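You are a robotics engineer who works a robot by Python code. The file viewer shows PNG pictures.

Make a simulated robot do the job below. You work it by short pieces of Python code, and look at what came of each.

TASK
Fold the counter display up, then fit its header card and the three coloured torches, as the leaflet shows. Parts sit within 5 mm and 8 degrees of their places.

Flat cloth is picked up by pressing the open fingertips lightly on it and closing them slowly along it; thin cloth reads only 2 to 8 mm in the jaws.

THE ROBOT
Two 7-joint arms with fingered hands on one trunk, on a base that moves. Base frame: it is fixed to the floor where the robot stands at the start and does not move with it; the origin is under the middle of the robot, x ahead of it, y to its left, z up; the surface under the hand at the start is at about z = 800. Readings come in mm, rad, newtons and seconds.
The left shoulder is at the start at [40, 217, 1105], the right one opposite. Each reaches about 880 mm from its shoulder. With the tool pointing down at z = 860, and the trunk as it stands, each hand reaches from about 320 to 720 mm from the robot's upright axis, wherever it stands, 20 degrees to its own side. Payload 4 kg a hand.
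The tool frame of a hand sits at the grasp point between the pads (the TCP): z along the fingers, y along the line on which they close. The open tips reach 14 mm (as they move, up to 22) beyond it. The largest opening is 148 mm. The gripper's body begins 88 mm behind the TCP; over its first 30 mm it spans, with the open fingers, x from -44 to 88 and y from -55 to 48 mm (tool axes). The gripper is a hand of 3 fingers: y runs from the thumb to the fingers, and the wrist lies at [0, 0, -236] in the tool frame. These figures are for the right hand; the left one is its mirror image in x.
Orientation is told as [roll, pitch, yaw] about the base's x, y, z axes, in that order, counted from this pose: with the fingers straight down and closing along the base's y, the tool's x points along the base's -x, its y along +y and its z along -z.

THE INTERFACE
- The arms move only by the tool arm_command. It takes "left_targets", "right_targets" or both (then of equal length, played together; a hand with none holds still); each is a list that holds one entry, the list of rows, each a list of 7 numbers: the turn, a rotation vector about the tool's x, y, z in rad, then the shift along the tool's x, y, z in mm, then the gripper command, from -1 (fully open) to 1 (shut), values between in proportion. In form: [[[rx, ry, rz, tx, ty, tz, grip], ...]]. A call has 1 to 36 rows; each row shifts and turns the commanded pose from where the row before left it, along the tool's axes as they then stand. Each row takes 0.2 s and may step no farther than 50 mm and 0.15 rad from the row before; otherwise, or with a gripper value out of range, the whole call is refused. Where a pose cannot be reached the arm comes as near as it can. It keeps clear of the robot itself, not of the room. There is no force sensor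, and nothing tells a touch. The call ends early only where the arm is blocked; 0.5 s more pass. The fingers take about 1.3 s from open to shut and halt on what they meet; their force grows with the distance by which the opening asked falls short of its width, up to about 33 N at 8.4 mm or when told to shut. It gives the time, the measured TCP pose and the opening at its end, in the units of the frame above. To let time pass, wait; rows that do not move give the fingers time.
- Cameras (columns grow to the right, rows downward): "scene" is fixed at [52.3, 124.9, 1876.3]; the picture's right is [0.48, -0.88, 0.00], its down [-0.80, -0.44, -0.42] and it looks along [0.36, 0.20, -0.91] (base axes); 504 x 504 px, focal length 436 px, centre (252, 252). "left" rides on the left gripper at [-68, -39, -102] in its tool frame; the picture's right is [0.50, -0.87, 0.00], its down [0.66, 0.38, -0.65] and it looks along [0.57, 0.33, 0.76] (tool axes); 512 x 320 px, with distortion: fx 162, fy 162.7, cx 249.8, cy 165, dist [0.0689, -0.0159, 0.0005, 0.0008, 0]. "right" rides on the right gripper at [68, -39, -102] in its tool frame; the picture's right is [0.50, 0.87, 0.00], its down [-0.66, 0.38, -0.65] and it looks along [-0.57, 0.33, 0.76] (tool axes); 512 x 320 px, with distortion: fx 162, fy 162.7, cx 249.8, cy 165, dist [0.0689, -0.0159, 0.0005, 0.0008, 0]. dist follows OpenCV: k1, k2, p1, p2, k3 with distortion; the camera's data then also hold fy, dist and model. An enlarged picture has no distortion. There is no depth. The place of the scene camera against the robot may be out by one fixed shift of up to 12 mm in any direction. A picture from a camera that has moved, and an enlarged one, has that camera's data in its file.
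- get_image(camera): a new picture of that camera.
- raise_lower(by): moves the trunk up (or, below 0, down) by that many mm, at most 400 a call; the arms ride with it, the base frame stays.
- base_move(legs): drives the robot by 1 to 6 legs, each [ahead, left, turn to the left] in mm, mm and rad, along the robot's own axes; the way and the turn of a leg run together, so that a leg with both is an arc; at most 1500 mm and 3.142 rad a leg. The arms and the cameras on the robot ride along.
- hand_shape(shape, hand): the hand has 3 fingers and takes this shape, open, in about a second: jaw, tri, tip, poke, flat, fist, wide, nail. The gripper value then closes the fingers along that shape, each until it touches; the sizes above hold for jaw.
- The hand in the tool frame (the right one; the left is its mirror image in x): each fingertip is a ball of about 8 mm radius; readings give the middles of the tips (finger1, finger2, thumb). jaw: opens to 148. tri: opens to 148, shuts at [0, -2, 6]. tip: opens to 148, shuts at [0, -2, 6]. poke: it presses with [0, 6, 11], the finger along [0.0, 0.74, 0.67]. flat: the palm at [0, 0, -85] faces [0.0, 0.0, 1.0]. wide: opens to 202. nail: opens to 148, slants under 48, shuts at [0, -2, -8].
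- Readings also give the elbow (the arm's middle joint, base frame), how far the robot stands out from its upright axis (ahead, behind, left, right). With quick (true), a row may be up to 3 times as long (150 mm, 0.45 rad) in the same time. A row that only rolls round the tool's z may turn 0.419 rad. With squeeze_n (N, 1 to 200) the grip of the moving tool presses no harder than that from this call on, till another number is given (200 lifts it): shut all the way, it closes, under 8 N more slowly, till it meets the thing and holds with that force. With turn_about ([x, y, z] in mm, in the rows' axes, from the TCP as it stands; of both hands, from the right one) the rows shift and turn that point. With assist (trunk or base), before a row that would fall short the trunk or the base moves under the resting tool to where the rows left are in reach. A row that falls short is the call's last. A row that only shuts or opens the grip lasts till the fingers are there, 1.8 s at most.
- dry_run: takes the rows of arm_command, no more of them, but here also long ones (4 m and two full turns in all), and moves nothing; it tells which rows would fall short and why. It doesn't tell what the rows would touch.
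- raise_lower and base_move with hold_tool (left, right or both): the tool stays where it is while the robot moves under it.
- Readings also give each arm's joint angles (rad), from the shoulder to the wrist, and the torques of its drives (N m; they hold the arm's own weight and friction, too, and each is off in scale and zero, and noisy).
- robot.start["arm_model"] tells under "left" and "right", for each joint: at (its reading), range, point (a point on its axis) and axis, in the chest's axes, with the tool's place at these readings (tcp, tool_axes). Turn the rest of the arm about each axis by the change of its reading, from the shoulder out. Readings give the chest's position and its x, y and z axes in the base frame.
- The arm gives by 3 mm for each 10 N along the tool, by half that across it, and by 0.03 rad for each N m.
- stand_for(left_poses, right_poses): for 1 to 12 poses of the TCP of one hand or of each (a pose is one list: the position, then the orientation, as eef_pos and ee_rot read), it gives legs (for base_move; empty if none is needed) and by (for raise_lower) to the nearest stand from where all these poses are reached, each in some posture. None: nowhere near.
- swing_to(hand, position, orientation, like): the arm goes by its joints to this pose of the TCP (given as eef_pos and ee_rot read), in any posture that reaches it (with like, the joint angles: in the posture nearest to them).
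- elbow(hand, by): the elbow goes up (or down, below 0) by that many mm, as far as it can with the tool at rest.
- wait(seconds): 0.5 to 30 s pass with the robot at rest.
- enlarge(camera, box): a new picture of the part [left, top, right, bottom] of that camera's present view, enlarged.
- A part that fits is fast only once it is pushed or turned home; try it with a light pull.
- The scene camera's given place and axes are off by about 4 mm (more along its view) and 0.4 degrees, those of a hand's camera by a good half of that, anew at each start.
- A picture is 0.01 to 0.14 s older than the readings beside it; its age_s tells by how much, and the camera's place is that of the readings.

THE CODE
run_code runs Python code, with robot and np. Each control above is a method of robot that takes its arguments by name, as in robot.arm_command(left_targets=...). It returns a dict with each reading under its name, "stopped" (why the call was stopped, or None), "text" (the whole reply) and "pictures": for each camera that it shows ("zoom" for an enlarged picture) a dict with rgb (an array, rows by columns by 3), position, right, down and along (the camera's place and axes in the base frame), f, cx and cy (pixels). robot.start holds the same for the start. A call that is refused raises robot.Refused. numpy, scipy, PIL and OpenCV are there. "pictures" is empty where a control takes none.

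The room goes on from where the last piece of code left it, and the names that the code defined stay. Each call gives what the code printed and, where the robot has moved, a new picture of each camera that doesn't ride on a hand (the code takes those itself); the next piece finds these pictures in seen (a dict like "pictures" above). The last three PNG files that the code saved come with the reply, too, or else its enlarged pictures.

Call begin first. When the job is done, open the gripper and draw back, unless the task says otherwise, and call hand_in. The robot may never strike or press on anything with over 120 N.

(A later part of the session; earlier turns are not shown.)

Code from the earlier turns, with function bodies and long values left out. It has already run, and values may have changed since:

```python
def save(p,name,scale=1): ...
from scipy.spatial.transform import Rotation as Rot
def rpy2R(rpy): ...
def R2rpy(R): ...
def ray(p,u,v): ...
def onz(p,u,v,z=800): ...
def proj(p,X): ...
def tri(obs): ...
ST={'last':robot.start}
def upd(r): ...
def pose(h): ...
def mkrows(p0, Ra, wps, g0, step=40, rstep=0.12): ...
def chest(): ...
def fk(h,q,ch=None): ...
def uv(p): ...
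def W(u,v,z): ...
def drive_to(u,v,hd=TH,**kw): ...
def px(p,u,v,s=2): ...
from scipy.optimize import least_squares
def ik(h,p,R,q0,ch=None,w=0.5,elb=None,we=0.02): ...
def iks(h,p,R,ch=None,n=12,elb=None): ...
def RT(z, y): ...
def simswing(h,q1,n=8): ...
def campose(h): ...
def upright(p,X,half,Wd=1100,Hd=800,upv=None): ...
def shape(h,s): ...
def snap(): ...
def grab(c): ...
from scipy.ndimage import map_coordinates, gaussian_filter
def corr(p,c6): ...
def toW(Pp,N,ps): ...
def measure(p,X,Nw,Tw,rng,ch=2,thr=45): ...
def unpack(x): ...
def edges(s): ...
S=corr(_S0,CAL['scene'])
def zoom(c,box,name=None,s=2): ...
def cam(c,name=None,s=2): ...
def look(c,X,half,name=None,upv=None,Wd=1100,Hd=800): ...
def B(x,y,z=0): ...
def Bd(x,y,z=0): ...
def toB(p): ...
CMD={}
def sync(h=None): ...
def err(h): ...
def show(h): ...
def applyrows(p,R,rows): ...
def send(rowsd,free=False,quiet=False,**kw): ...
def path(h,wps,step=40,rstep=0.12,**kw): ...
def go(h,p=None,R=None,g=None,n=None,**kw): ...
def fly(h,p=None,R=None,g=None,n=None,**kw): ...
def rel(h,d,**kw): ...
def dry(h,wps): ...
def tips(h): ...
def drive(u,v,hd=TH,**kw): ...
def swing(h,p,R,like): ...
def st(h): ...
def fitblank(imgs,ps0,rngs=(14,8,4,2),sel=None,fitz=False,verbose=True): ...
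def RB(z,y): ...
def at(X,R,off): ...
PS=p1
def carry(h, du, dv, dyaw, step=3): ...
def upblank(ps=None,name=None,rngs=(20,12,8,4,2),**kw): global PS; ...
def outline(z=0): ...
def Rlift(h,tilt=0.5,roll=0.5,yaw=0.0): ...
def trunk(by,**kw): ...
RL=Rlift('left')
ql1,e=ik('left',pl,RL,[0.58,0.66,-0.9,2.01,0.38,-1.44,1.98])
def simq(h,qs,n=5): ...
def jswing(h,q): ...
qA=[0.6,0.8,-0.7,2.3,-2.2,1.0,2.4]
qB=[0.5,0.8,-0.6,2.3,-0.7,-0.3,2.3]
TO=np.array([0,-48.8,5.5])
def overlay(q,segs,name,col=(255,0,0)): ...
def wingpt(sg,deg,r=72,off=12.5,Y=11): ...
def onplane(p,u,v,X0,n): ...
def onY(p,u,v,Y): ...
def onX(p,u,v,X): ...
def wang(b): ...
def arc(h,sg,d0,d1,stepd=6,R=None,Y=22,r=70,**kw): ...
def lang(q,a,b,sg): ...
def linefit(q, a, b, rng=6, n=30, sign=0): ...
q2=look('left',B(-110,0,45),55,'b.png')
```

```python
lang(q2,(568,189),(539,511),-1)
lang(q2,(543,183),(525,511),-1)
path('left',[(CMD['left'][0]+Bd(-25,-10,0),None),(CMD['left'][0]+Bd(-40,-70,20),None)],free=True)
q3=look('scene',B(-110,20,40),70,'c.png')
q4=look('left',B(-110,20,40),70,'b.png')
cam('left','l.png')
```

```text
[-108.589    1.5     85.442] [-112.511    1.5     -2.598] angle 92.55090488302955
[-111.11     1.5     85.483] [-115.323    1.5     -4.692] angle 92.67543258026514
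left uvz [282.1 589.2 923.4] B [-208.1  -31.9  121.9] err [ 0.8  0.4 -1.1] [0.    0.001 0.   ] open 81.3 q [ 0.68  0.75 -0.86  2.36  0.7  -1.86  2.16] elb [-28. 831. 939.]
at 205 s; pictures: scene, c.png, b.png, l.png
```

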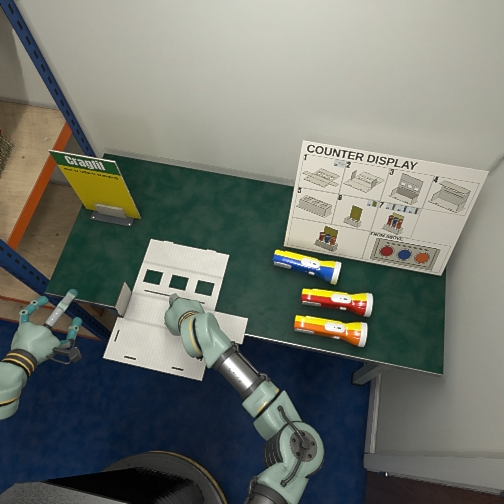

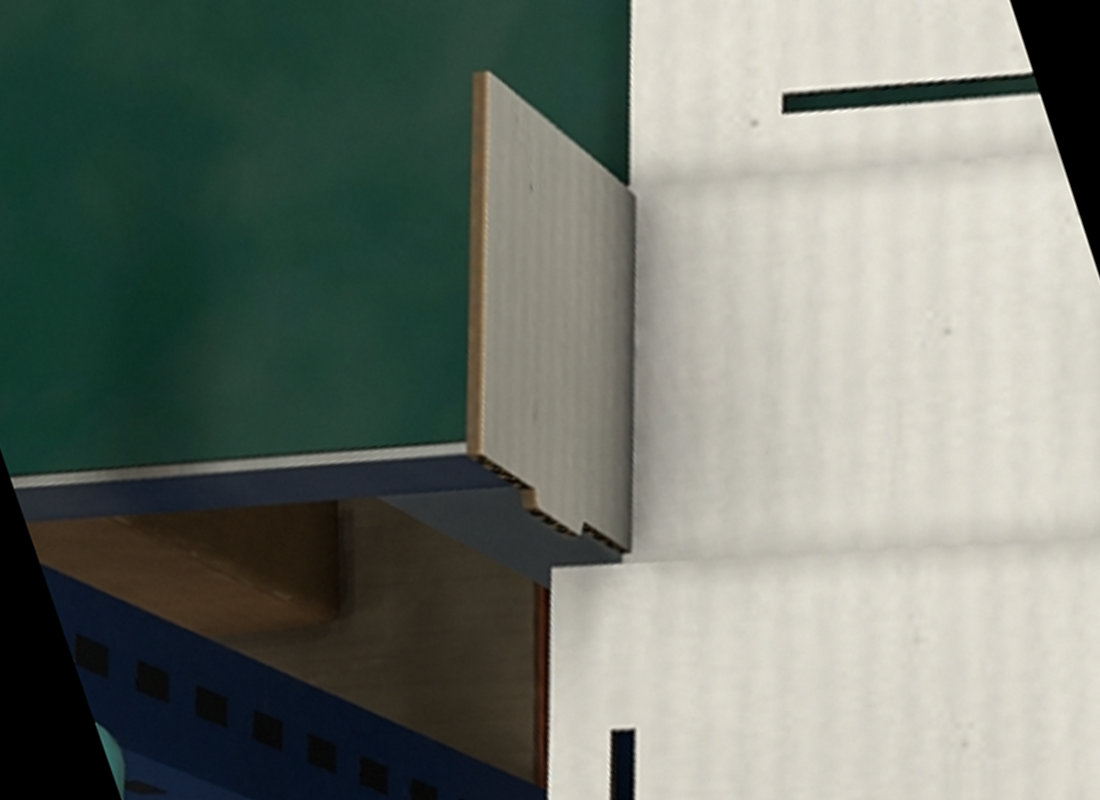

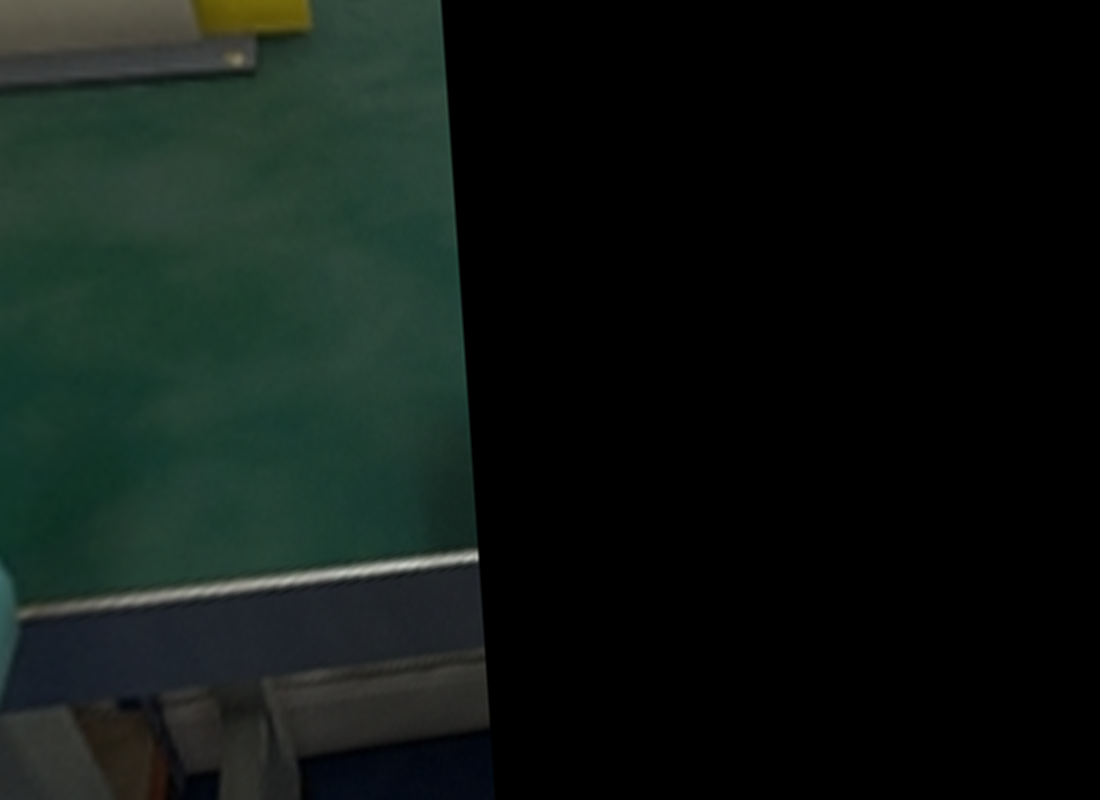

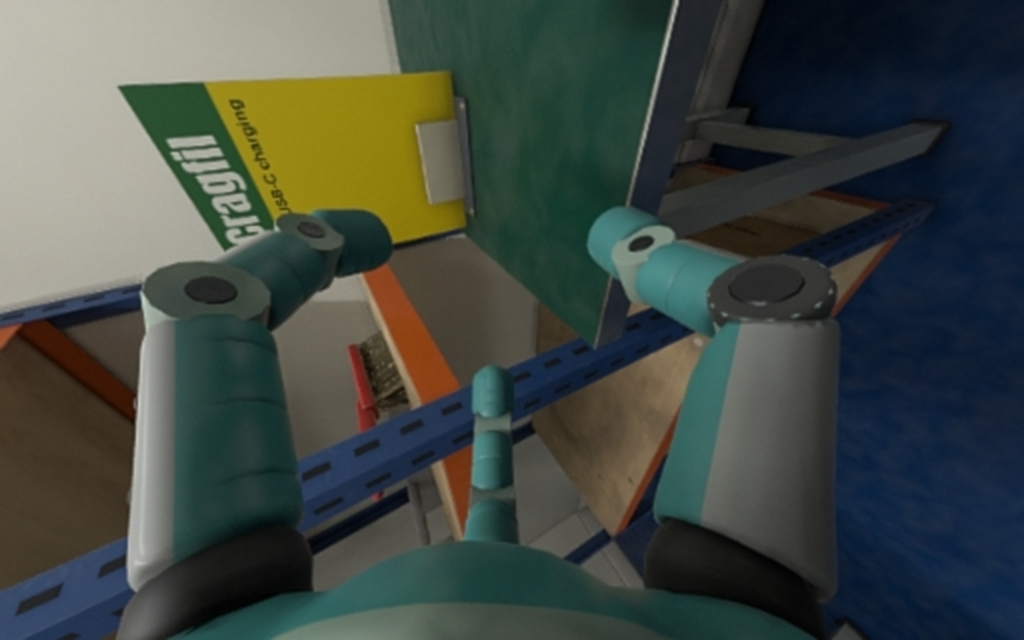

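```python
for a in [(489,72),(484,457),(473,72),(468,455)]: print(toB(onz(q3,*a,PS[2]+87.3)))
for a in [(635,197),(631,551),(551,568),(611,731),(634,730),(629,100)]: print(toB(onz(q3,*a,PS[2])))
```

```text
[-104.222   66.442   87.3  ]
[-103.944   -0.318   87.3  ]
[-107.13   66.68   87.3 ]
[-106.819    0.197   87.3  ]
[-108.848   66.235    0.   ]
[-108.806    0.523    0.   ]
[-124.112   -1.77     0.   ]
[-112.2    -32.132    0.   ]
[-107.832  -32.147    0.   ]
[-110.237   84.633    0.   ]
at 205 s; pictures: none, as the robot has not moved
```

```python
def sample(p,X):
    m=proj(p,X.reshape(-1,3));rgb=np.asarray(p['rgb']).astype(float)
    return np.stack([map_coordinates(rgb[...,c],[m[:,1],m[:,0]],order=1) for c in range(3)],1).reshape(*X.shape[:-1],3)
def wingangle(sg,lo=75,hi=105,name=None):
    c=proj(S,B(sg*110,40,40))[0]; z=zoom('scene',np.round([c[0]-42,c[1]-42,c[0]+42,c[1]+42]),name)
    ang=np.arange(lo,hi,0.05);Ys=np.linspace(8,60,27)
    a=np.radians(ang);X=np.array([[B(sg*(110.5+88.5*np.cos(t)),y,-1.4+88.5*np.sin(t)) for y in Ys] for t in a])
    v=sample(z,X).mean(1);sc=(v[:,0]-v[:,2]);j=np.argmax(sc);w=np.clip(sc-0.6*sc[j],0,None);w[np.abs(ang-ang[j])>2.5]=0
    # local reference: deck side edge
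    xs=np.arange(105,116,0.05);X=np.array([[B(sg*x,y,0) for y in np.linspace(110,200,30)] for x in xs]);vb=sample(z,X[:,:15]).mean(1)[:,2]
    d=-np.gradient(vb);k=np.argmax(d);ww=np.clip(d-0.5*d[k],0,None);ref=(xs*ww).sum()/ww.sum()
    A=(ang*w).sum()/w.sum();print('wing',sg,'angle %.2f'%A,'peak %.0f'%sc[j],'deck edge at %.2f'%ref);return A
z=upblank(sel=lambda P:(P[:,1]>70)&(P[:,0]>-112),rngs=(6,3,2))
wingangle(-1)
def arcin(h,sg,d0,d1,stepd=6,Y=20,r=66,off=-10,**kw):
    R=CMD[h][1];n=int(np.ceil(abs(d1-d0)/stepd))
    return path(h,[(at(wingpt(sg,d,Y=Y,r=r,off=off),R,TO),R) for d in np.linspace(d0,d1,n+1)[1:]],step=14,**kw)
path('left',[(at(B(-92,-30,75),RL,TO),RL)],free=True)
print([np.round(toB(t),1) for t in tips('left')])
path('left',[(at(wingpt(-1,102,Y=20,r=66,off=-10),RL,TO),RL)],step=12)
arcin('left',-1,102,65)
arcin('left',-1,65,104)
z=upblank(sel=lambda P:(P[:,1]>70)&(P[:,0]>-112),rngs=(6,3,2))
wingangle(-1,name='a.png')
```

```text
blank [310.8 380.6 801.5] yaw-TH -0.0147 n 52 med 0.1
vs guess [ 0.1 -0.   0. ] 0.0007
wing -1 angle 93.15 peak 49 deck edge at 110.18
left uvz [297.7 496.6 918. ] B [-115.8  -14.8  116.5] err [-0.2  0.2  1.2] [-0.004 -0.001  0.002] open 81.3 q [ 0.73  0.45 -0.95  2.24  0.66 -2.07  2.22] elb [ 18. 734. 904.]
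[array([-90.9,  10.4, 149.9]), array([-163.7,  -10. ,  115.3]), array([-91.8, -29.9,  75.8])]
left uvz [347.5 490.6 903.9] B [-110.6   35.1  102.4] err [-0.3 -0.  -0.3] [-0.004 -0.001  0.002] open 81.3 q [ 0.8   0.44 -1.    2.04  0.59 -1.85  2.14] elb [ 38. 733. 917.]
left uvz [347.6 531.7 905.1] B [-151.7   34.6  103.6] err [-0.8 -1.3 -0.7] [ 0.     0.    -0.002] open 81.3 q [ 0.79  0.56 -0.97  2.08  0.6  -1.76  2.11] elb [ 22. 769. 934.]
left uvz [347.7 488.8 904. ] B [-108.8   35.3  102.5] err [-0.1  0.3  0.6] [ 0.001 -0.002  0.   ] open 81.3 q [ 0.8   0.44 -1.    2.04  0.58 -1.85  2.14] elb [ 40. 730. 919.]
blank [310.7 380.6 801.5] yaw-TH -0.0148 n 52 med 0.12
vs guess [-0. -0.  0.] -0.0001
wing -1 angle 80.72 peak 24 deck edge at 110.17
at 211 s; pictures: scene, a.png
```

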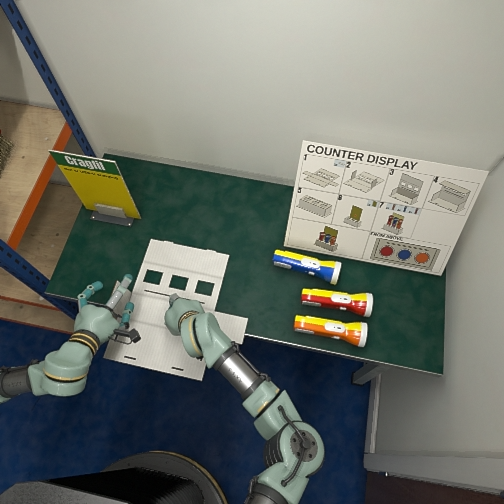

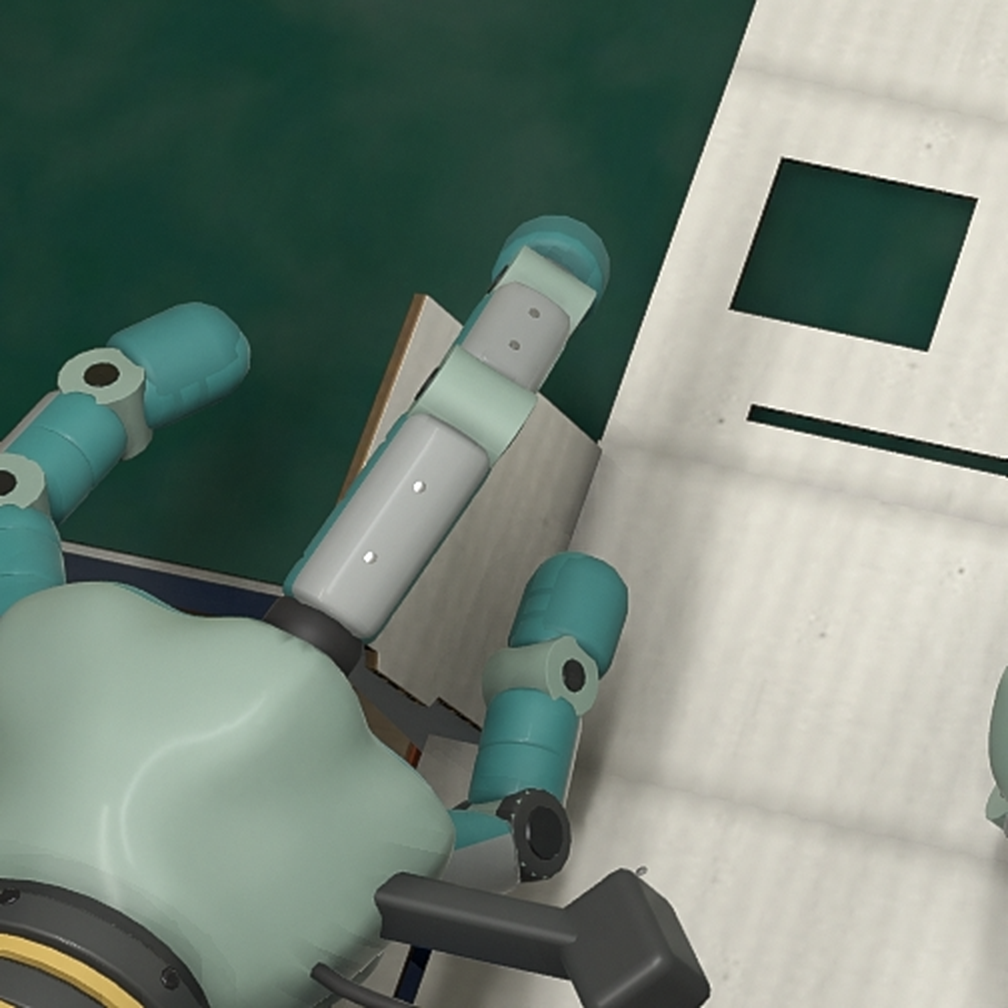

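```python
path('left',[(at(B(-92,-25,68),RL,TO),RL),(at(B(-160,-25,60),RL,TO),RL),(at(wingpt(-1,62,Y=22,r=68),RL,TO),RL)],step=20,quiet=True)
def tune(h,sg,d,base=72,target=89.6,maxit=8):
    for i in range(maxit):
        arc(h,sg,base,d-6,6,r=68,quiet=True); arc(h,sg,d-6,d,2,r=68,quiet=True)
        t=toB(tips(h)[2]); 
        arc(h,sg,d,base,6,r=68,quiet=True)
        print('cmd',round(d,1),np.round(t,1),end=' ');A=wingangle(sg)
        if A>=target: return A,d
        d+=min(4,max(0.4,(90-A)*0.7))
    return A,d
arc('left',-1,62,72,r=68)
print(tune('left',-1,124,maxit=6))
wingangle(-1,name='a.png')
```

```text
left uvz [350.8 548.8 902.4] B [-168.8   37.6  100.9] err [ 0.2  1.8 -0.2] [ 0.001 -0.002  0.   ] open 81.3 q [ 0.78  0.6  -0.96  2.07  0.59 -1.7   2.08] elb [ 14. 783. 934.]
cmd 124 [-82.6  21.7  62.9] wing -1 angle 92.91 peak 48 deck edge at 110.17
(np.float64(92.91268532057042), 124)
wing -1 angle 92.92 peak 48 deck edge at 110.17
at 219 s; pictures: scene, a.png
```

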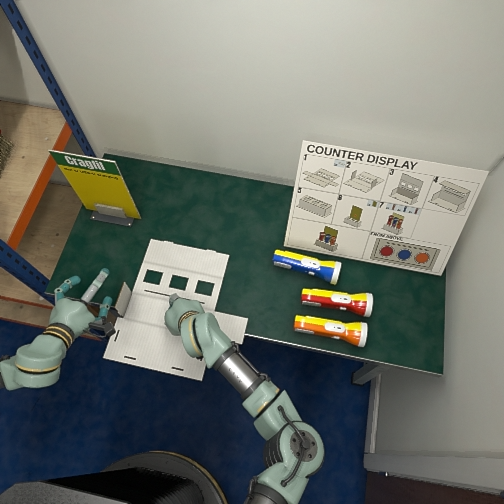

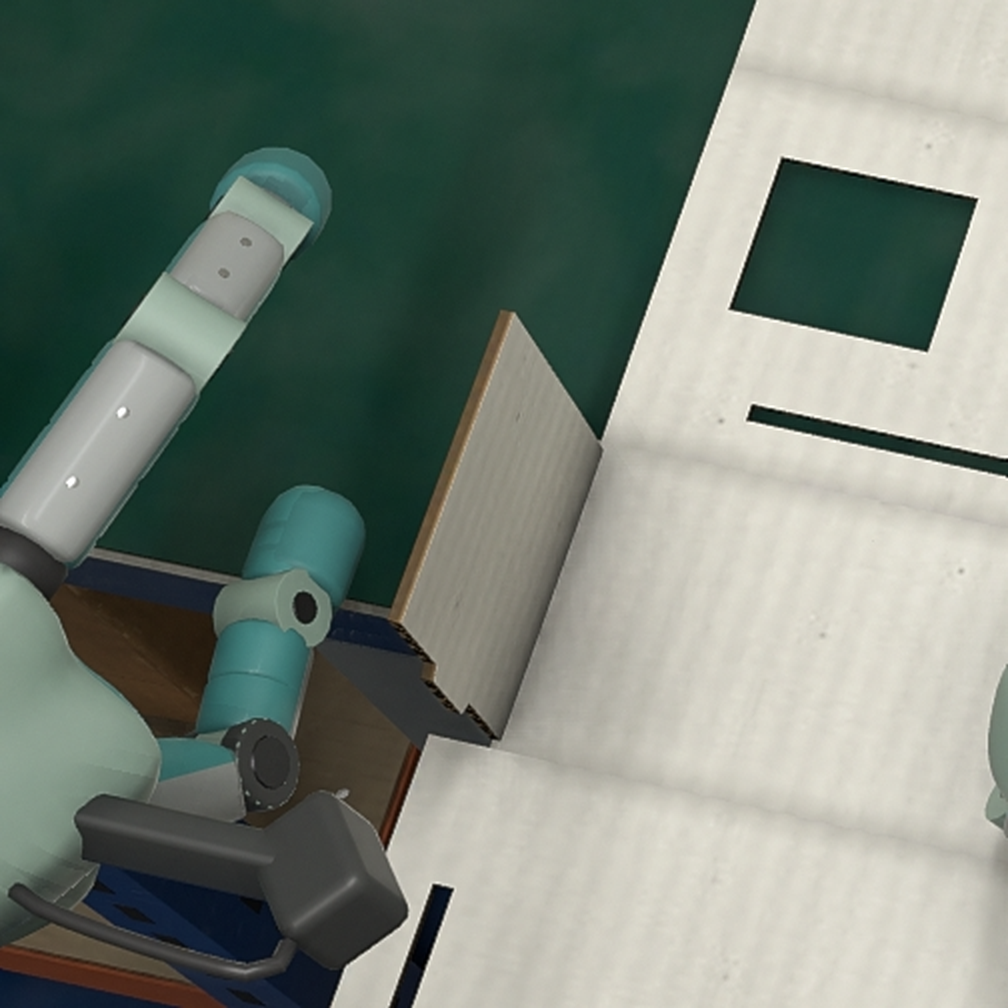

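```python
def wingangle(sg,lo=75,hi=105,name=None,yr=(8,60)):
    c=proj(S,B(sg*110,40,40))[0]; z=zoom('scene',np.round([c[0]-42,c[1]-42,c[0]+42,c[1]+42]),name)
    ang=np.arange(lo,hi,0.05);Ys=np.linspace(*yr,27)
    a=np.radians(ang);X=np.array([[B(sg*(110.5+88.5*np.cos(t)),y,-1.4+88.5*np.sin(t)) for y in Ys] for t in a])
    v=sample(z,X).mean(1);sc=(v[:,0]-v[:,2]);j=np.argmax(sc);w=np.clip(sc-0.6*sc[j],0,None);w[np.abs(ang-ang[j])>2.5]=0
    A=(ang*w).sum()/w.sum();print('wing',sg,'angle %.2f'%A,'peak %.0f'%sc[j]);return A
path('left',[(at(B(-150,-25,65),RL,TO),RL),(at(B(-85,-25,68),RL,TO),RL),(at(wingpt(-1,112,Y=14,r=66,off=-10),RL,TO),RL)],step=20,quiet=True)
wingangle(-1,yr=(40,64))
def nudge(h,sg,d,back=112,target=90.4,maxit=8,yr=(40,64)):
    for i in range(maxit):
        arcin(h,sg,back,d+4,6,Y=14,quiet=True); arcin(h,sg,d+4,d,1.5,Y=14,quiet=True)
        t=toB(tips(h)[2]); arcin(h,sg,d,back,8,Y=14,quiet=True)
        print('cmd',round(d,1),np.round(t,1),end=' ');A=wingangle(sg,yr=yr)
        if A<=target: return A,d
        d-=min(1.5,max(0.4,(A-90)*0.7))
    return A,d
print(nudge('left',-1,94))
wingangle(-1,name='a.png',yr=(40,64))
```

```text
wing -1 angle 92.84 peak 44
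cmd 94 [-93.5  13.2  63.9] wing -1 angle 92.79 peak 40
cmd 92.5 [-95.6  13.8  64.6] wing -1 angle 92.72 peak 37
cmd 91.0 [-98.9  13.8  64.8] wing -1 angle 92.73 peak 37
cmd 89.5 [-99.3  13.7  65.4] wing -1 angle 91.81 peak 47
cmd 88.2 [-101.6   14.8   65.5] wing -1 angle 90.91 peak 48
cmd 87.6 [-102.6   13.9   67.6] wing -1 angle 89.07 peak 48
(np.float64(89.07339958776258), np.float64(87.59254744215923))
wing -1 angle 89.07 peak 48
at 241 s; pictures: scene, a.png
```

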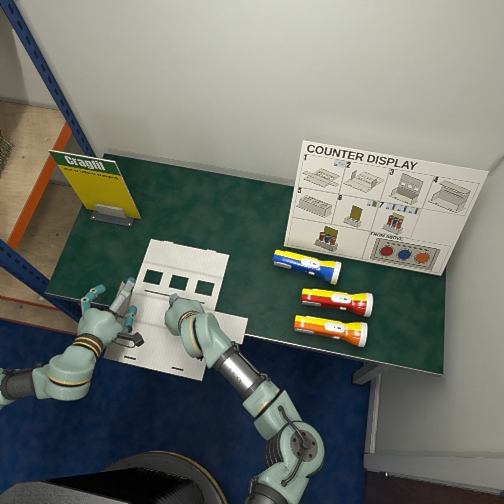

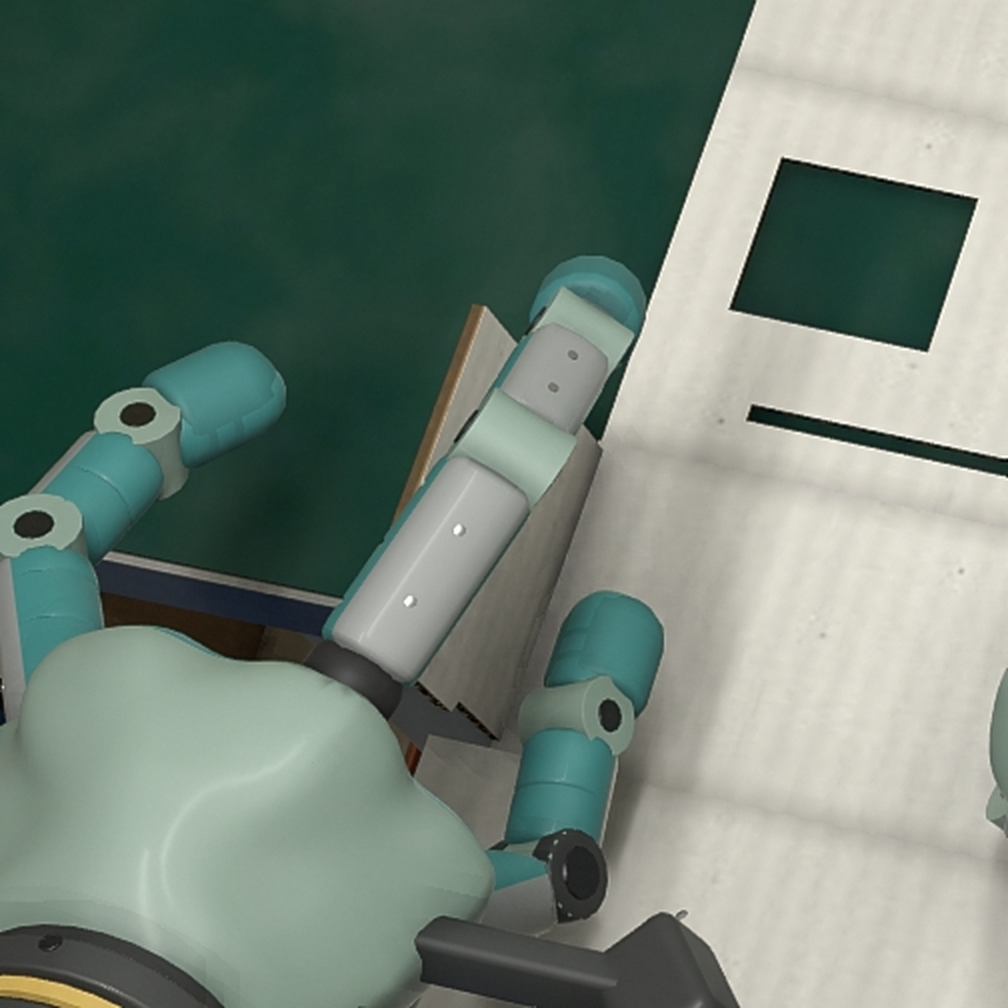

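```python
path('left',[(at(B(-85,-25,68),RL,TO),RL),(at(B(-145,-25,68),RL,TO),RL),(at(wingpt(-1,78,Y=14,r=74),RL,TO),RL)],step=20,quiet=True)
go('left',at(wingpt(-1,86,Y=14,r=74),RL,TO),step=4,quiet=True)
def creep(h,sg,dirx,target,step=0.45,maxit=25,yr=(30,64)):
    for i in range(maxit):
        A=wingangle(sg,yr=yr)
        if (A-target)*(-dirx*sg)>=0: break
        rel(h,Bd(dirx*step,0),quiet=True)
    print(toB(tips(h)[2]))
creep('left',-1,1,90.0)
rel('left',Bd(-15,0),step=5,quiet=True)
wingangle(-1,name='a.png')
```

```text
wing -1 angle 89.06 peak 48
wing -1 angle 89.06 peak 48
wing -1 angle 89.06 peak 48
wing -1 angle 89.06 peak 48
wing -1 angle 89.06 peak 48
wing -1 angle 89.06 peak 48
wing -1 angle 89.06 peak 48
wing -1 angle 89.07 peak 48
wing -1 angle 89.19 peak 47
wing -1 angle 89.78 peak 47
wing -1 angle 89.96 peak 47
wing -1 angle 90.72 peak 47
[-121.146   14.358   72.079]
wing -1 angle 90.75 peak 48
at 249 s; pictures: scene, a.png
```

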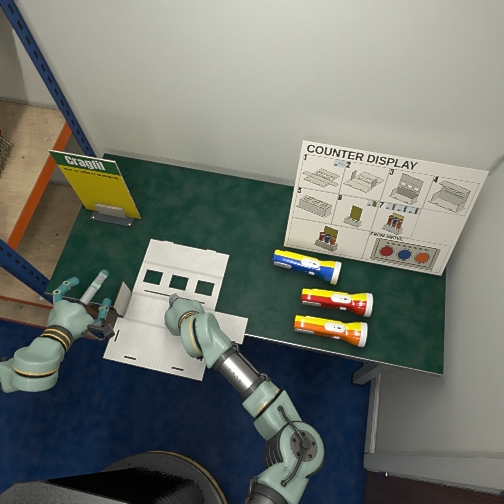

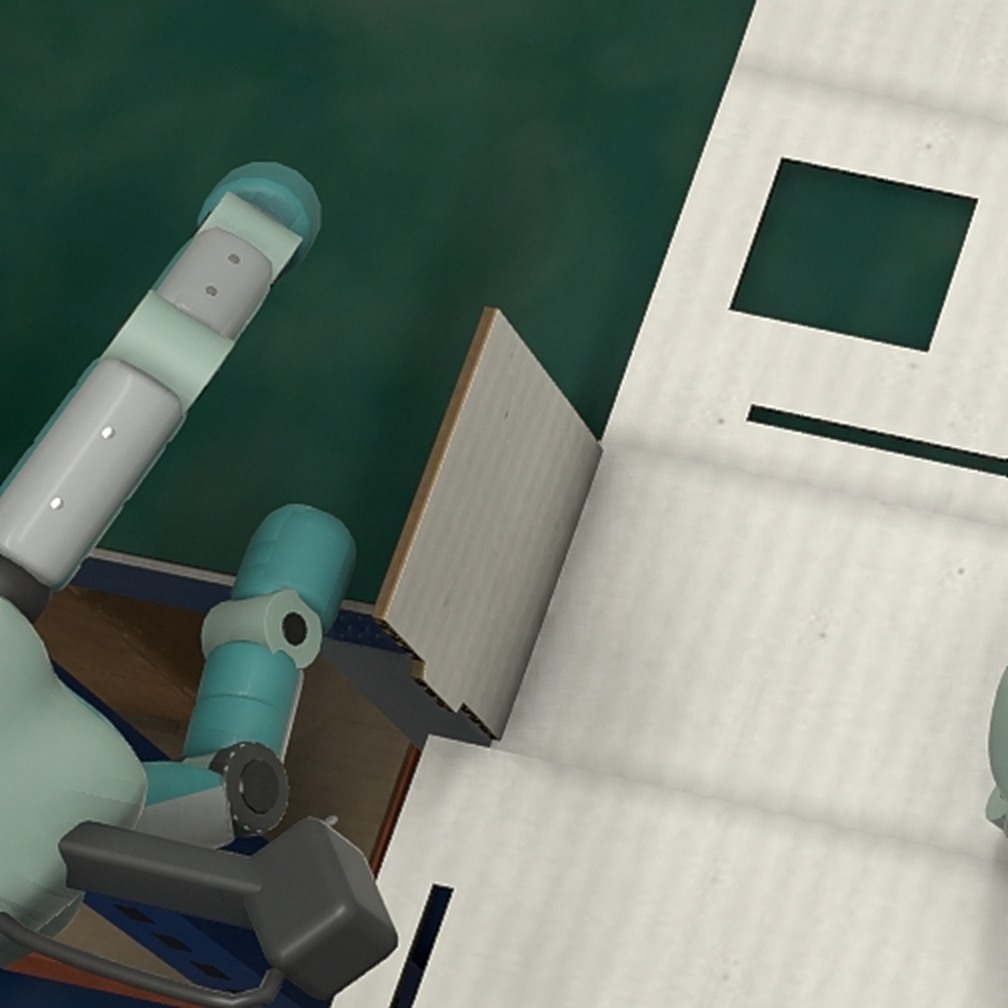

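```python
path('left',[(CMD['left'][0]+Bd(-25,-10,0),None),(CMD['left'][0]+Bd(-45,-70,60),None)],free=True)
rel('right',[0,0,8],step=2,quiet=True)
rel('right',[0,0,90],free=True)
fly('right',W(150,190,970),RT((0.25,0.1,-1),(0,1,0)),g=-0.1)
z=upblank(sel=lambda P:(P[:,1]>0)&(P[:,0]>-112),rngs=(6,3,2))
wingangle(-1)
RR=Rlift('right')
qr1,e=ik('right',at(B(200,-70,80),RR,TO),RR,ql1);print(qr1,e)
simq('right',[qA,qB,qr1],3)
```

```text
left uvz [272.5 588.5 975.6] B [-207.3  -41.3  174.1] err [-0.7  0.5  0.9] [-0.    -0.001 -0.001] open 81.2 q [ 0.79  0.74 -0.82  2.44  0.95 -2.08  2.26] elb [ -5. 828. 961.]
right uvz [361.2 365.  913.9] B [ 14.8  50.7 112.4] err [-0.2 -0.1  0.6] [ 0.002 -0.     0.001] open 0.1 q [ 1.26  0.46 -1.23  1.6  -2.34  1.32  2.16] elb [ 110.   30. 1055.]
right uvz [149.2 188.8 970. ] B [ 194.1 -158.7  168.5] err [-0.8 -1.2  0. ] [ 0.    -0.    -0.002] open 81.2 q [ 1.56  0.9  -1.35  2.36 -2.29  1.95  2.37] elb [  32. -106. 1154.]
blank [310.6 380.6 801.5] yaw-TH -0.0154 n 65 med 0.11
vs guess [-0.  -0.1  0. ] -0.0006
wing -1 angle 90.77 peak 48
[ 0.572  0.778 -0.792  2.441  0.693 -1.884  2.144] 0.00014233487524988733
[153. 262. 946.] wrist [  98.  160. 1152.] elb [  28. -100. 1076.] dev 14
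[158. 315. 942.] wrist [  99.  150. 1099.] elb [   1.  -93. 1002.] dev 13
[171. 331. 948.] wrist [  89.  131. 1044.] elb [-49. -87. 938.] dev 0
--
[ 150.  354. 1041.] wrist [  88.  127. 1040.] elb [-56. -88. 933.] dev 69
[ 175.  323. 1123.] wrist [  86.  122. 1037.] elb [-63. -88. 929.] dev 69
[ 236.  257. 1148.] wrist [  84.  117. 1033.] elb [-70. -89. 925.] dev 0
--
[ 282.  211. 1106.] wrist [  72.  133. 1034.] elb [-64. -86. 925.] dev 50
[ 292.  181. 1013.] wrist [  60.  146. 1034.] elb [-58. -83. 926.] dev 48
[253. 158. 922.] wrist [  46.  158. 1035.] elb [-53. -80. 927.] dev 0
--
at 256 s; pictures: scene, 395_zoom.png, 396_zoom.png
```

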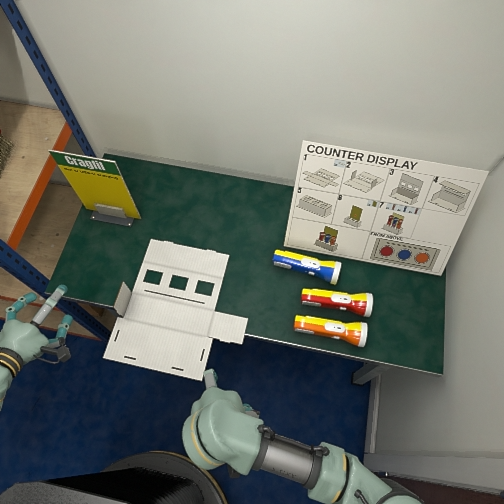

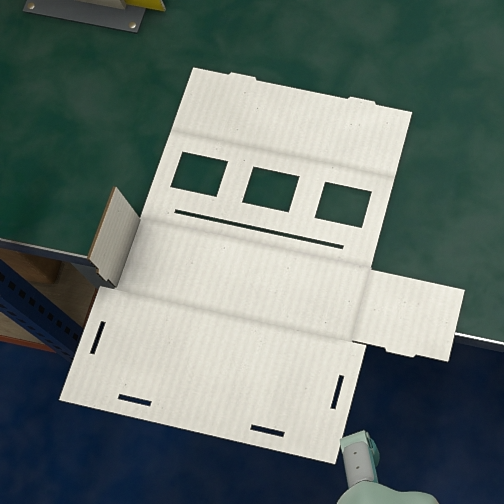

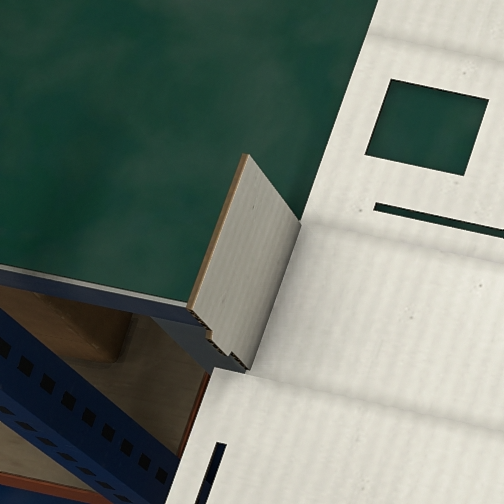

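```python
for q_ in (qA,qB,qr1): jswing('right',q_)
RhL=RT((0.15,-0.25,-1),(0,-1,0))
def simline(h,wps,n=6,ch=None):
    q=np.array(ST['last'][h+'_joint angles']);p,R=CMD[h]
    for p1,R1 in wps:
        rv=Rot.from_matrix(R.T@R1).as_rotvec()
        for s in np.linspace(0,1,n+1)[1:]:
            q,e=ik(h,p+(p1-p)*s,R@Rot.from_rotvec(rv*s).as_matrix(),q,ch)
        print(np.round(q,2),'res',round(e,1),'elb',np.round(uv(fk(h,q,ch)[2][3])))
        p,R=p1,R1
simline('left',[(B(-100,-20,220),RT((0.6,-0.1,-1),(0.5,-0.8,0))),(B(-5,48,150),RhL),(B(-5,48,15),RhL)])
print(dry('left',[(B(-100,-20,220),RT((0.6,-0.1,-1),(0.5,-0.8,0))),(B(-5,48,150),RhL),(B(-5,48,15),RhL)]))
```

```text
right uvz [169.7 330.  950.4] B [  52.8 -140.1  148.9] err [-0.8 -1.2  2.4] [-0.002  0.003 -0.001] open 81.4 q [ 0.72  0.89 -0.87  2.31 -2.17  0.84  2.52] elb [ -44. -108.  973.]
right uvz [ 234.8  257.3 1148.1] B [124.5 -73.9 346.6] err [-0.2  0.5 -0.3] [-0.002  0.002 -0.004] open 81.4 q [ 0.51  0.83 -0.61  2.32 -0.73 -0.33  2.35] elb [-69. -91. 932.]
right uvz [251.5 159.4 920.2] B [222.  -55.7 118.7] err [-0.8 -0.1 -0. ] [ 0.003  0.001 -0.003] open 81.4 q [ 0.66  0.84 -0.92  2.46  0.69 -1.88  2.26] elb [-48. -92. 952.]
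[ 1.41  0.5  -1.08  1.97  1.87 -2.25  0.98] res 0.0 elb [ 109.  747. 1106.]
[ 1.3   0.12 -0.89  1.19  1.85 -2.18  0.04] res 0.0 elb [ 136.  616. 1069.]
[ 1.07  0.1  -0.88  1.13  1.52 -1.91 -0.22] res 0.0 elb [109. 610. 989.]
every row is in reach
at 265 s; pictures: scene
```

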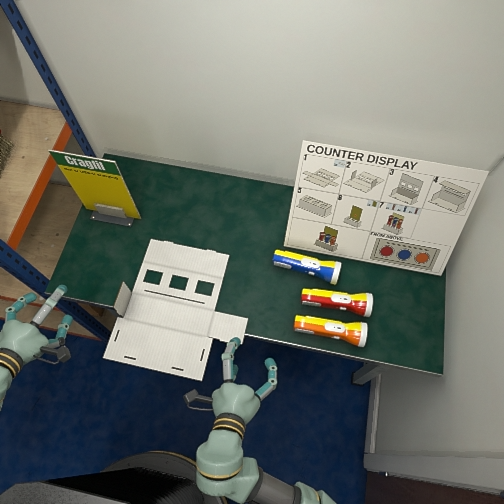

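```python
path('left',[(B(-100,-20,220),RT((0.6,-0.1,-1),(0.5,-0.8,0)),1),(B(0,48,170),RhL,1)],free=True)
go('left',n=4,quiet=True)
fly('left',B(0,48,32),step=25)
st('left')
print('cam',toB(campose('left')[0]))
for dz in (-12,-2.5,-1.5,-1.5):
    rel('left',[0,0,dz],quiet=True,step=6);st('left')
q=look('scene',B(0,20,30),170,'a.png')
```

```text
left uvz [359.7 377.9 970.7] B [  2.   49.1 169.2] err [ 1.1 -2.  -0.8] [ 0.007  0.002 -0.   ] open 0.0 q [ 1.36  0.12 -0.93  1.18  1.91 -2.19  0.08] elb [ 138.  614. 1091.]
left uvz [357.1 381.4 833.9] B [-1.5 46.5 32.4] err [-1.5  1.5  0.4] [ 0.004  0.001 -0.   ] open 0.0 q [ 1.11  0.11 -0.91  1.18  1.58 -1.96 -0.14] elb [116. 615. 999.]
left err [-0.901  0.909  0.217] [ 0.003  0.001 -0.   ] tipz [26.3, 27.8, 26.3] [[-4.8, 3.5, 6.4], [4.6, 3.3, 6.2], [-0.5, -4.6, 5.1]] [19.46, -1.34, 3.53, 4.36, -0.1, 0.06, 0.04]
cam [-62.029 -34.839 111.545]
left err [ 1.408 -1.139 -0.283] [ 0.003  0.001 -0.   ] tipz [13.8, 15.3, 13.8] [[-4.8, 3.5, 6.4], [4.6, 3.3, 6.2], [-0.5, -4.6, 5.1]] [19.41, -1.71, 3.01, 4.21, -0.08, 0.24, -0.05]
left err [ 0.201 -0.986 -0.683] [ 0.003  0.001 -0.   ] tipz [10.9, 12.4, 10.9] [[-4.8, 3.5, 6.4], [4.6, 3.3, 6.2], [-0.5, -4.6, 5.1]] [18.19, -0.28, 3.18, 4.51, -0.1, 0.03, -0.07]
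left err [ 0.23  -0.89   0.617] [ 0.003  0.001 -0.   ] tipz [10.7, 12.2, 10.7] [[-4.8, 3.5, 6.4], [4.6, 3.3, 6.2], [-0.5, -4.6, 5.1]] [17.85, -1.19, 2.37, 3.62, -0.16, 0.03, -0.01]
left err [ 0.258 -0.794  2.017] [ 0.003  0.001 -0.   ] tipz [10.6, 12.1, 10.6] [[-4.8, 3.5, 6.4], [4.6, 3.3, 6.2], [-0.5, -4.6, 5.1]] [16.89, -0.99, 2.06, 2.97, -0.3, 0.13, -0.04]
at 275 s; pictures: scene, a.png
```

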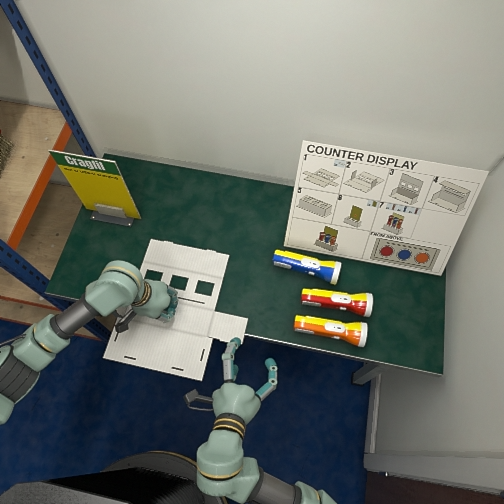

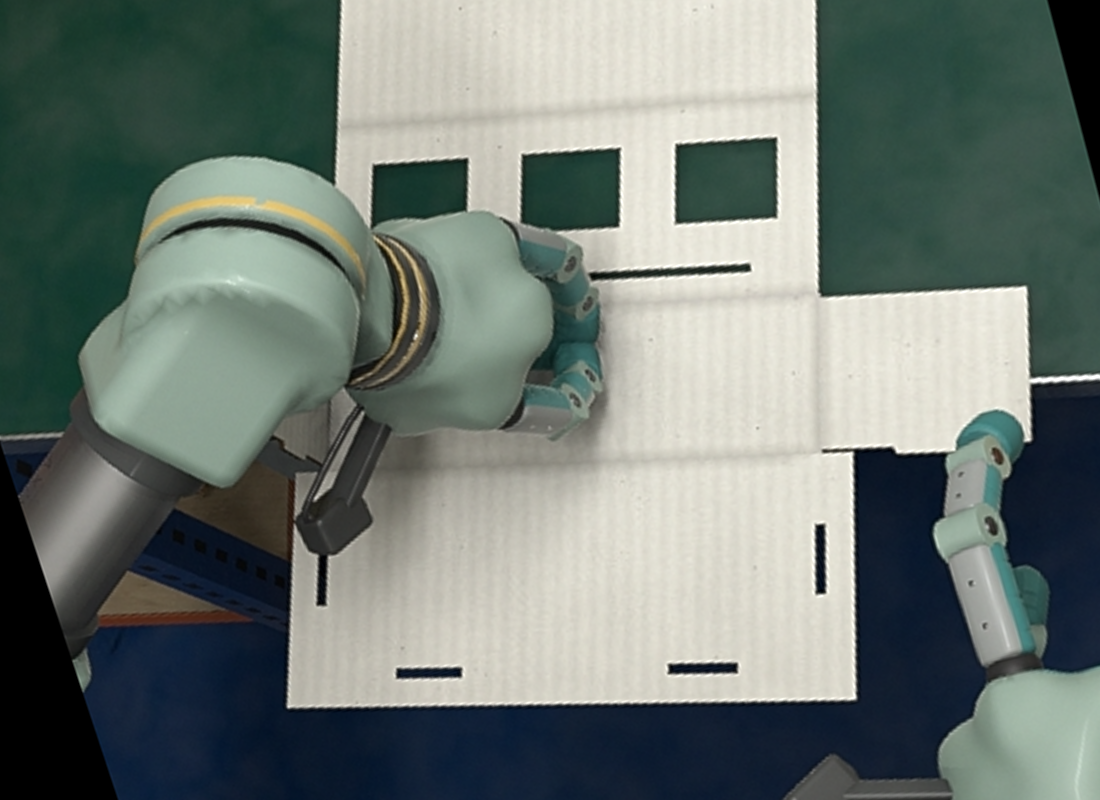

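```python
rel('left',[0,0,-1.2],quiet=True)
fly('right',at(B(190,-35,20),RR,TO),RR)
fly('right',at(B(183,-25,-19),RR,TO),RR)
print([np.round(toB(t),1) for t in tips('right')])
go('right',at(B(183,11,-19),RR,TO),RR,step=12)
path('right',[(at(wingpt(1,d),RR,TO),RR) for d in range(0,36,5)]+[(at(wingpt(1,d,Y=min(20,11+(d-35)*0.4),r=70),RR,TO),RR) for d in range(40,91,5)],step=12)
st('left')
q=look('scene',B(60,20,60),170,'a.png')
cam('right','r.png')
```

```text
right uvz [286.3 167.1 861. ] B [213.9 -21.1  59.5] err [-2.1 -0.7 -0.8] [0.001 0.002 0.002] open 81.4 q [ 0.63  0.8  -1.01  2.24  0.46 -1.62  2.18] elb [-48. -79. 933.]
right uvz [297.9 175.1 821.9] B [205.7  -9.6  20.4] err [-0.7  0.5 -0.9] [0.001 0.002 0.002] open 81.4 q [ 0.59  0.75 -1.04  2.13  0.33 -1.51  2.16] elb [-49. -68. 921.]
[array([180.5,  15.5,  54.4]), array([253.8,  -3.1,  18.7]), array([182.4, -25.7, -20.1])]
right uvz [334.5 175.4 824.3] B [204.8  27.   22.8] err [-0.   1.3  1.5] [0.001 0.002 0.002] open 81.4 q [ 0.66  0.72 -1.05  2.    0.35 -1.42  2.11] elb [-28. -59. 924.]
right uvz [347.1 233.9 912.4] B [146.1  38.7 110.9] err [2.7 0.  0.6] [-0.001  0.002  0.003] open 80.8 q [ 0.82  0.56 -1.    2.09  0.63 -1.8   2.14] elb [ 28.  -5. 938.]
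left err [ 0.699 -0.717  3.017] [ 0.001 -0.    -0.   ] tipz [10.8, 12.5, 10.4] [[-4.9, 3.8, 6.1], [5.6, 3.8, 5.9], [-0.5, -4.6, 5.1]] [15.6, -0.4, 1.5, 3.12, -0.15, -0.16, 0.01]
at 283 s; pictures: scene, a.png, r.png
```

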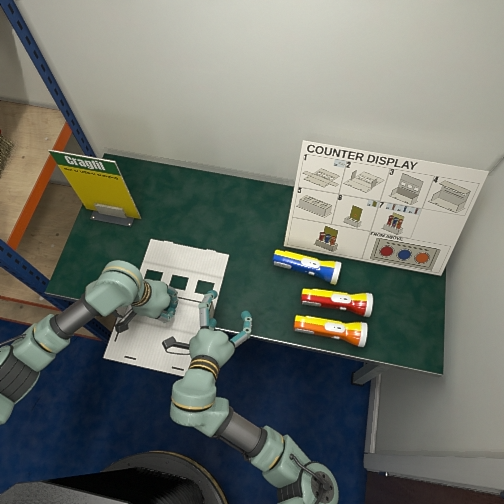

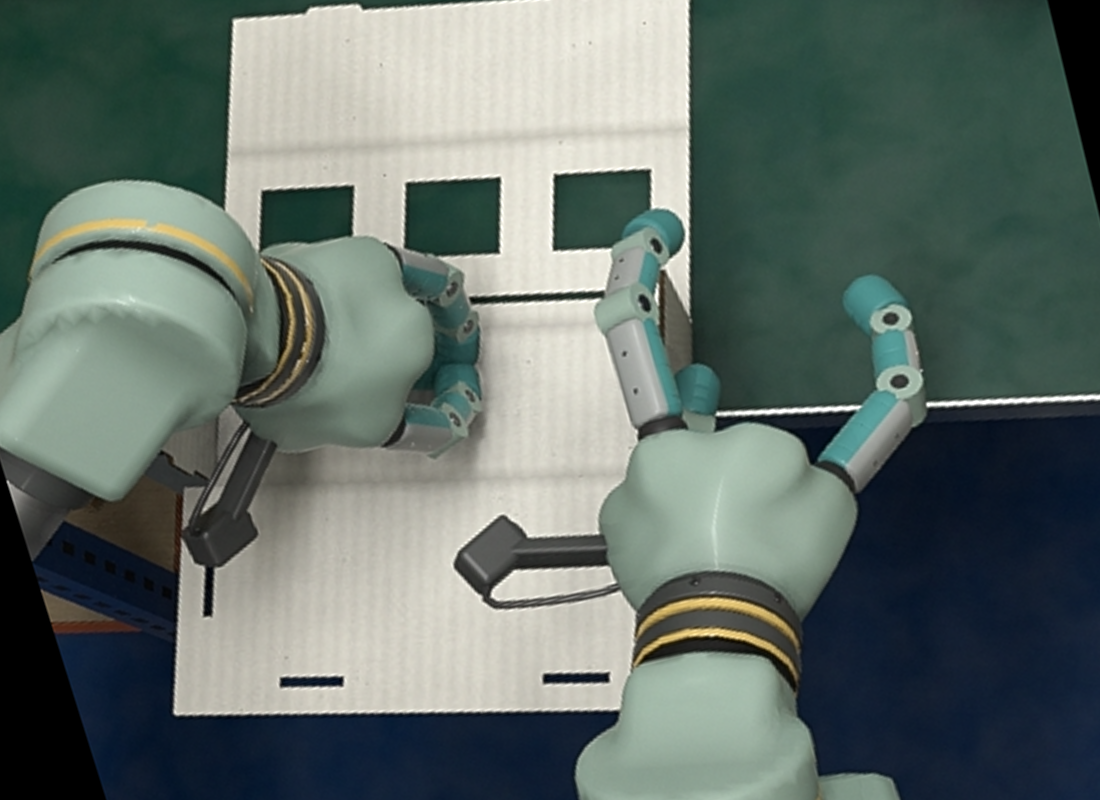

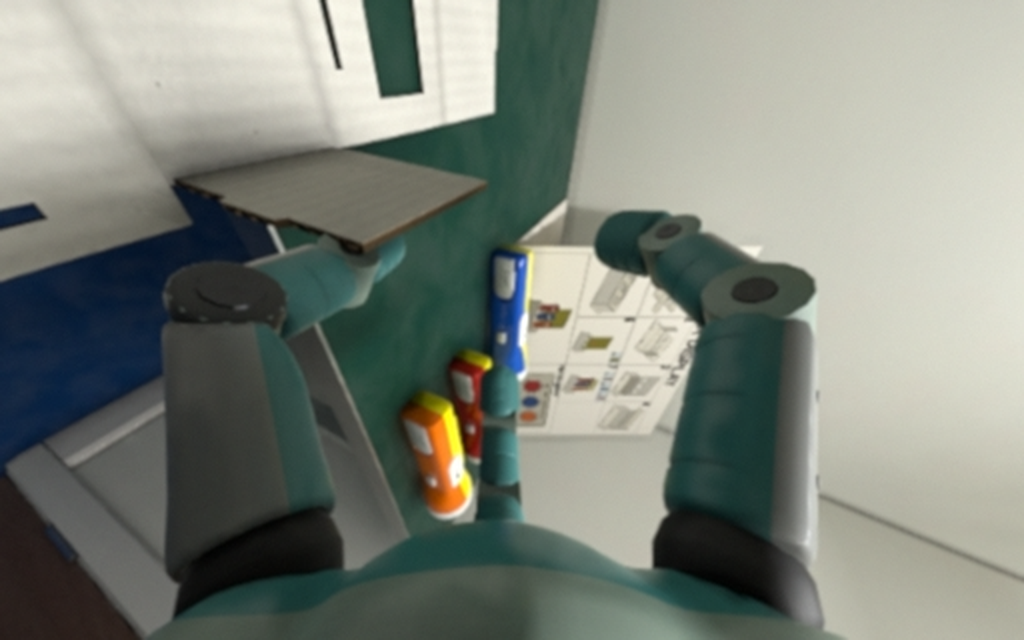

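```python
arc('right',1,90,135,r=68,Y=21)
st('left')
arc('right',1,135,60,7,r=68,Y=21)
z=upblank(sel=lambda P:(P[:,1]>70)&(P[:,0]>-30),rngs=(6,3,2))
wingangle(1,name='a.png',yr=(30,64))
```

```text
right uvz [348.2 285.7 900.3] B [94.3 39.  98.8] err [2.  0.1 1.6] [-0.001  0.002  0.002] open 81.3 q [ 0.82  0.41 -1.03  2.02  0.57 -1.86  2.18] elb [ 40.  41. 922.]
left err [ 0.603 -0.689  3.017] [ 0.001 -0.    -0.   ] tipz [10.8, 12.5, 10.4] [[-4.9, 3.8, 6.1], [5.6, 3.8, 5.9], [-0.5, -4.6, 5.1]] [15.56, -0.45, 1.34, 3.07, -0.21, -0.21, 0.01]
right uvz [346.1 201.8 895.5] B [178.3  38.3  94. ] err [1.2 0.2 1.1] [0.001 0.002 0.002] open 81.6 q [ 0.79  0.65 -1.    2.09  0.58 -1.67  2.11] elb [ 11. -38. 941.]
blank [311.1 380.4 801.5] yaw-TH -0.013 n 34 med 0.07
vs guess [0.2 0.5 0. ] 0.0024
wing 1 angle 86.57 peak 51
at 288 s; pictures: scene, a.png
```

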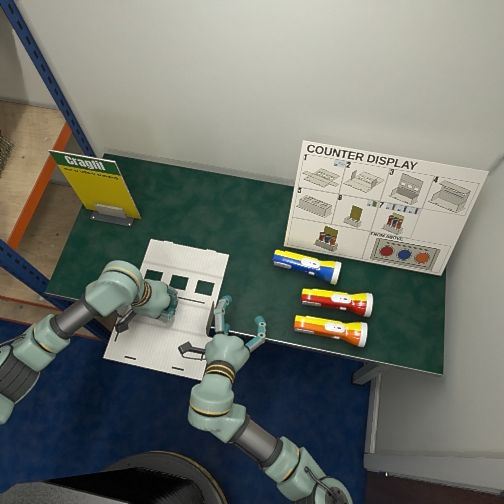

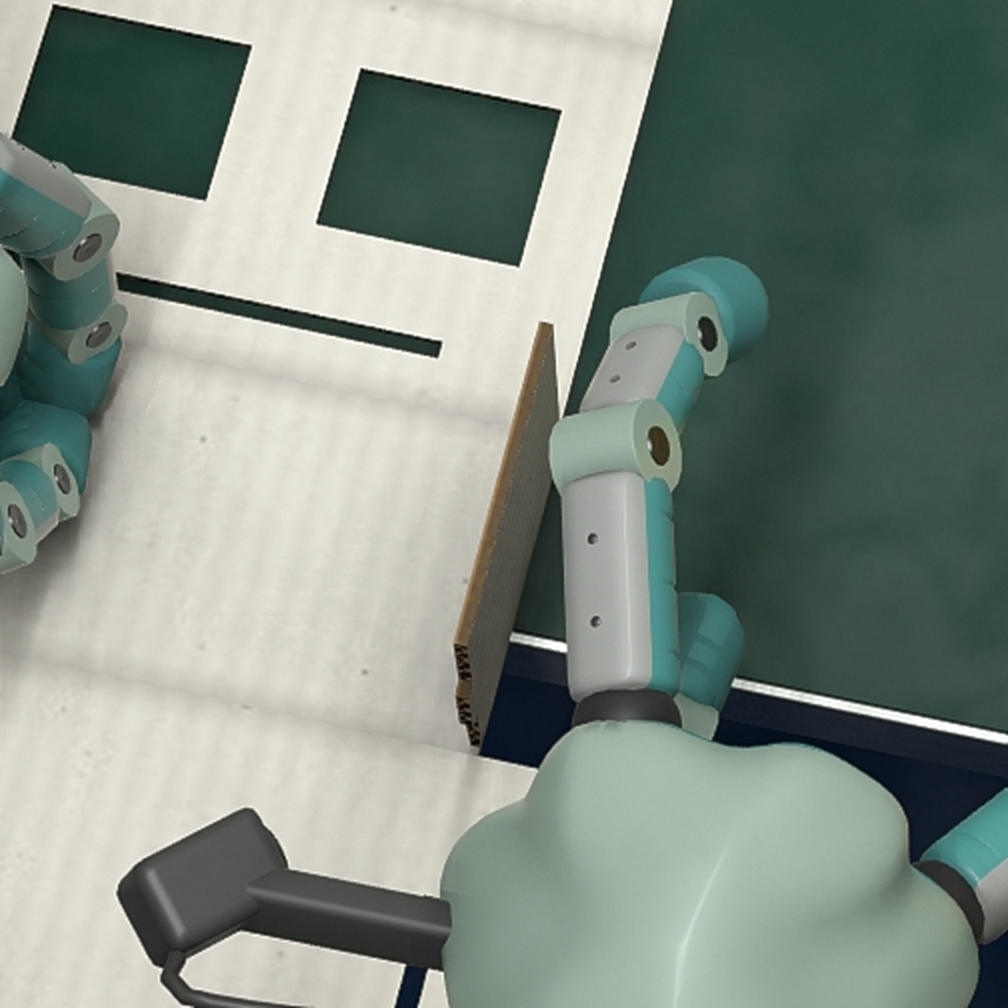

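```python
d=136.0
for i in range(6):
    arc('right',1,60,d,7,r=68,Y=21,quiet=True);t=toB(tips('right')[2])
    arc('right',1,d,60,7,r=68,Y=21,quiet=True)
    print(d,t,end=' ');A=wingangle(1,yr=(10,64))
    if A>89.5: break
    d+=max(0.3,(89.8-A)*0.5)
wingangle(1,name='a.png')
```

```text
136.0 [70.799 23.099 58.115] wing 1 angle 91.44 peak 51
wing 1 angle 91.44 peak 51
at 293 s; pictures: scene, a.png
```

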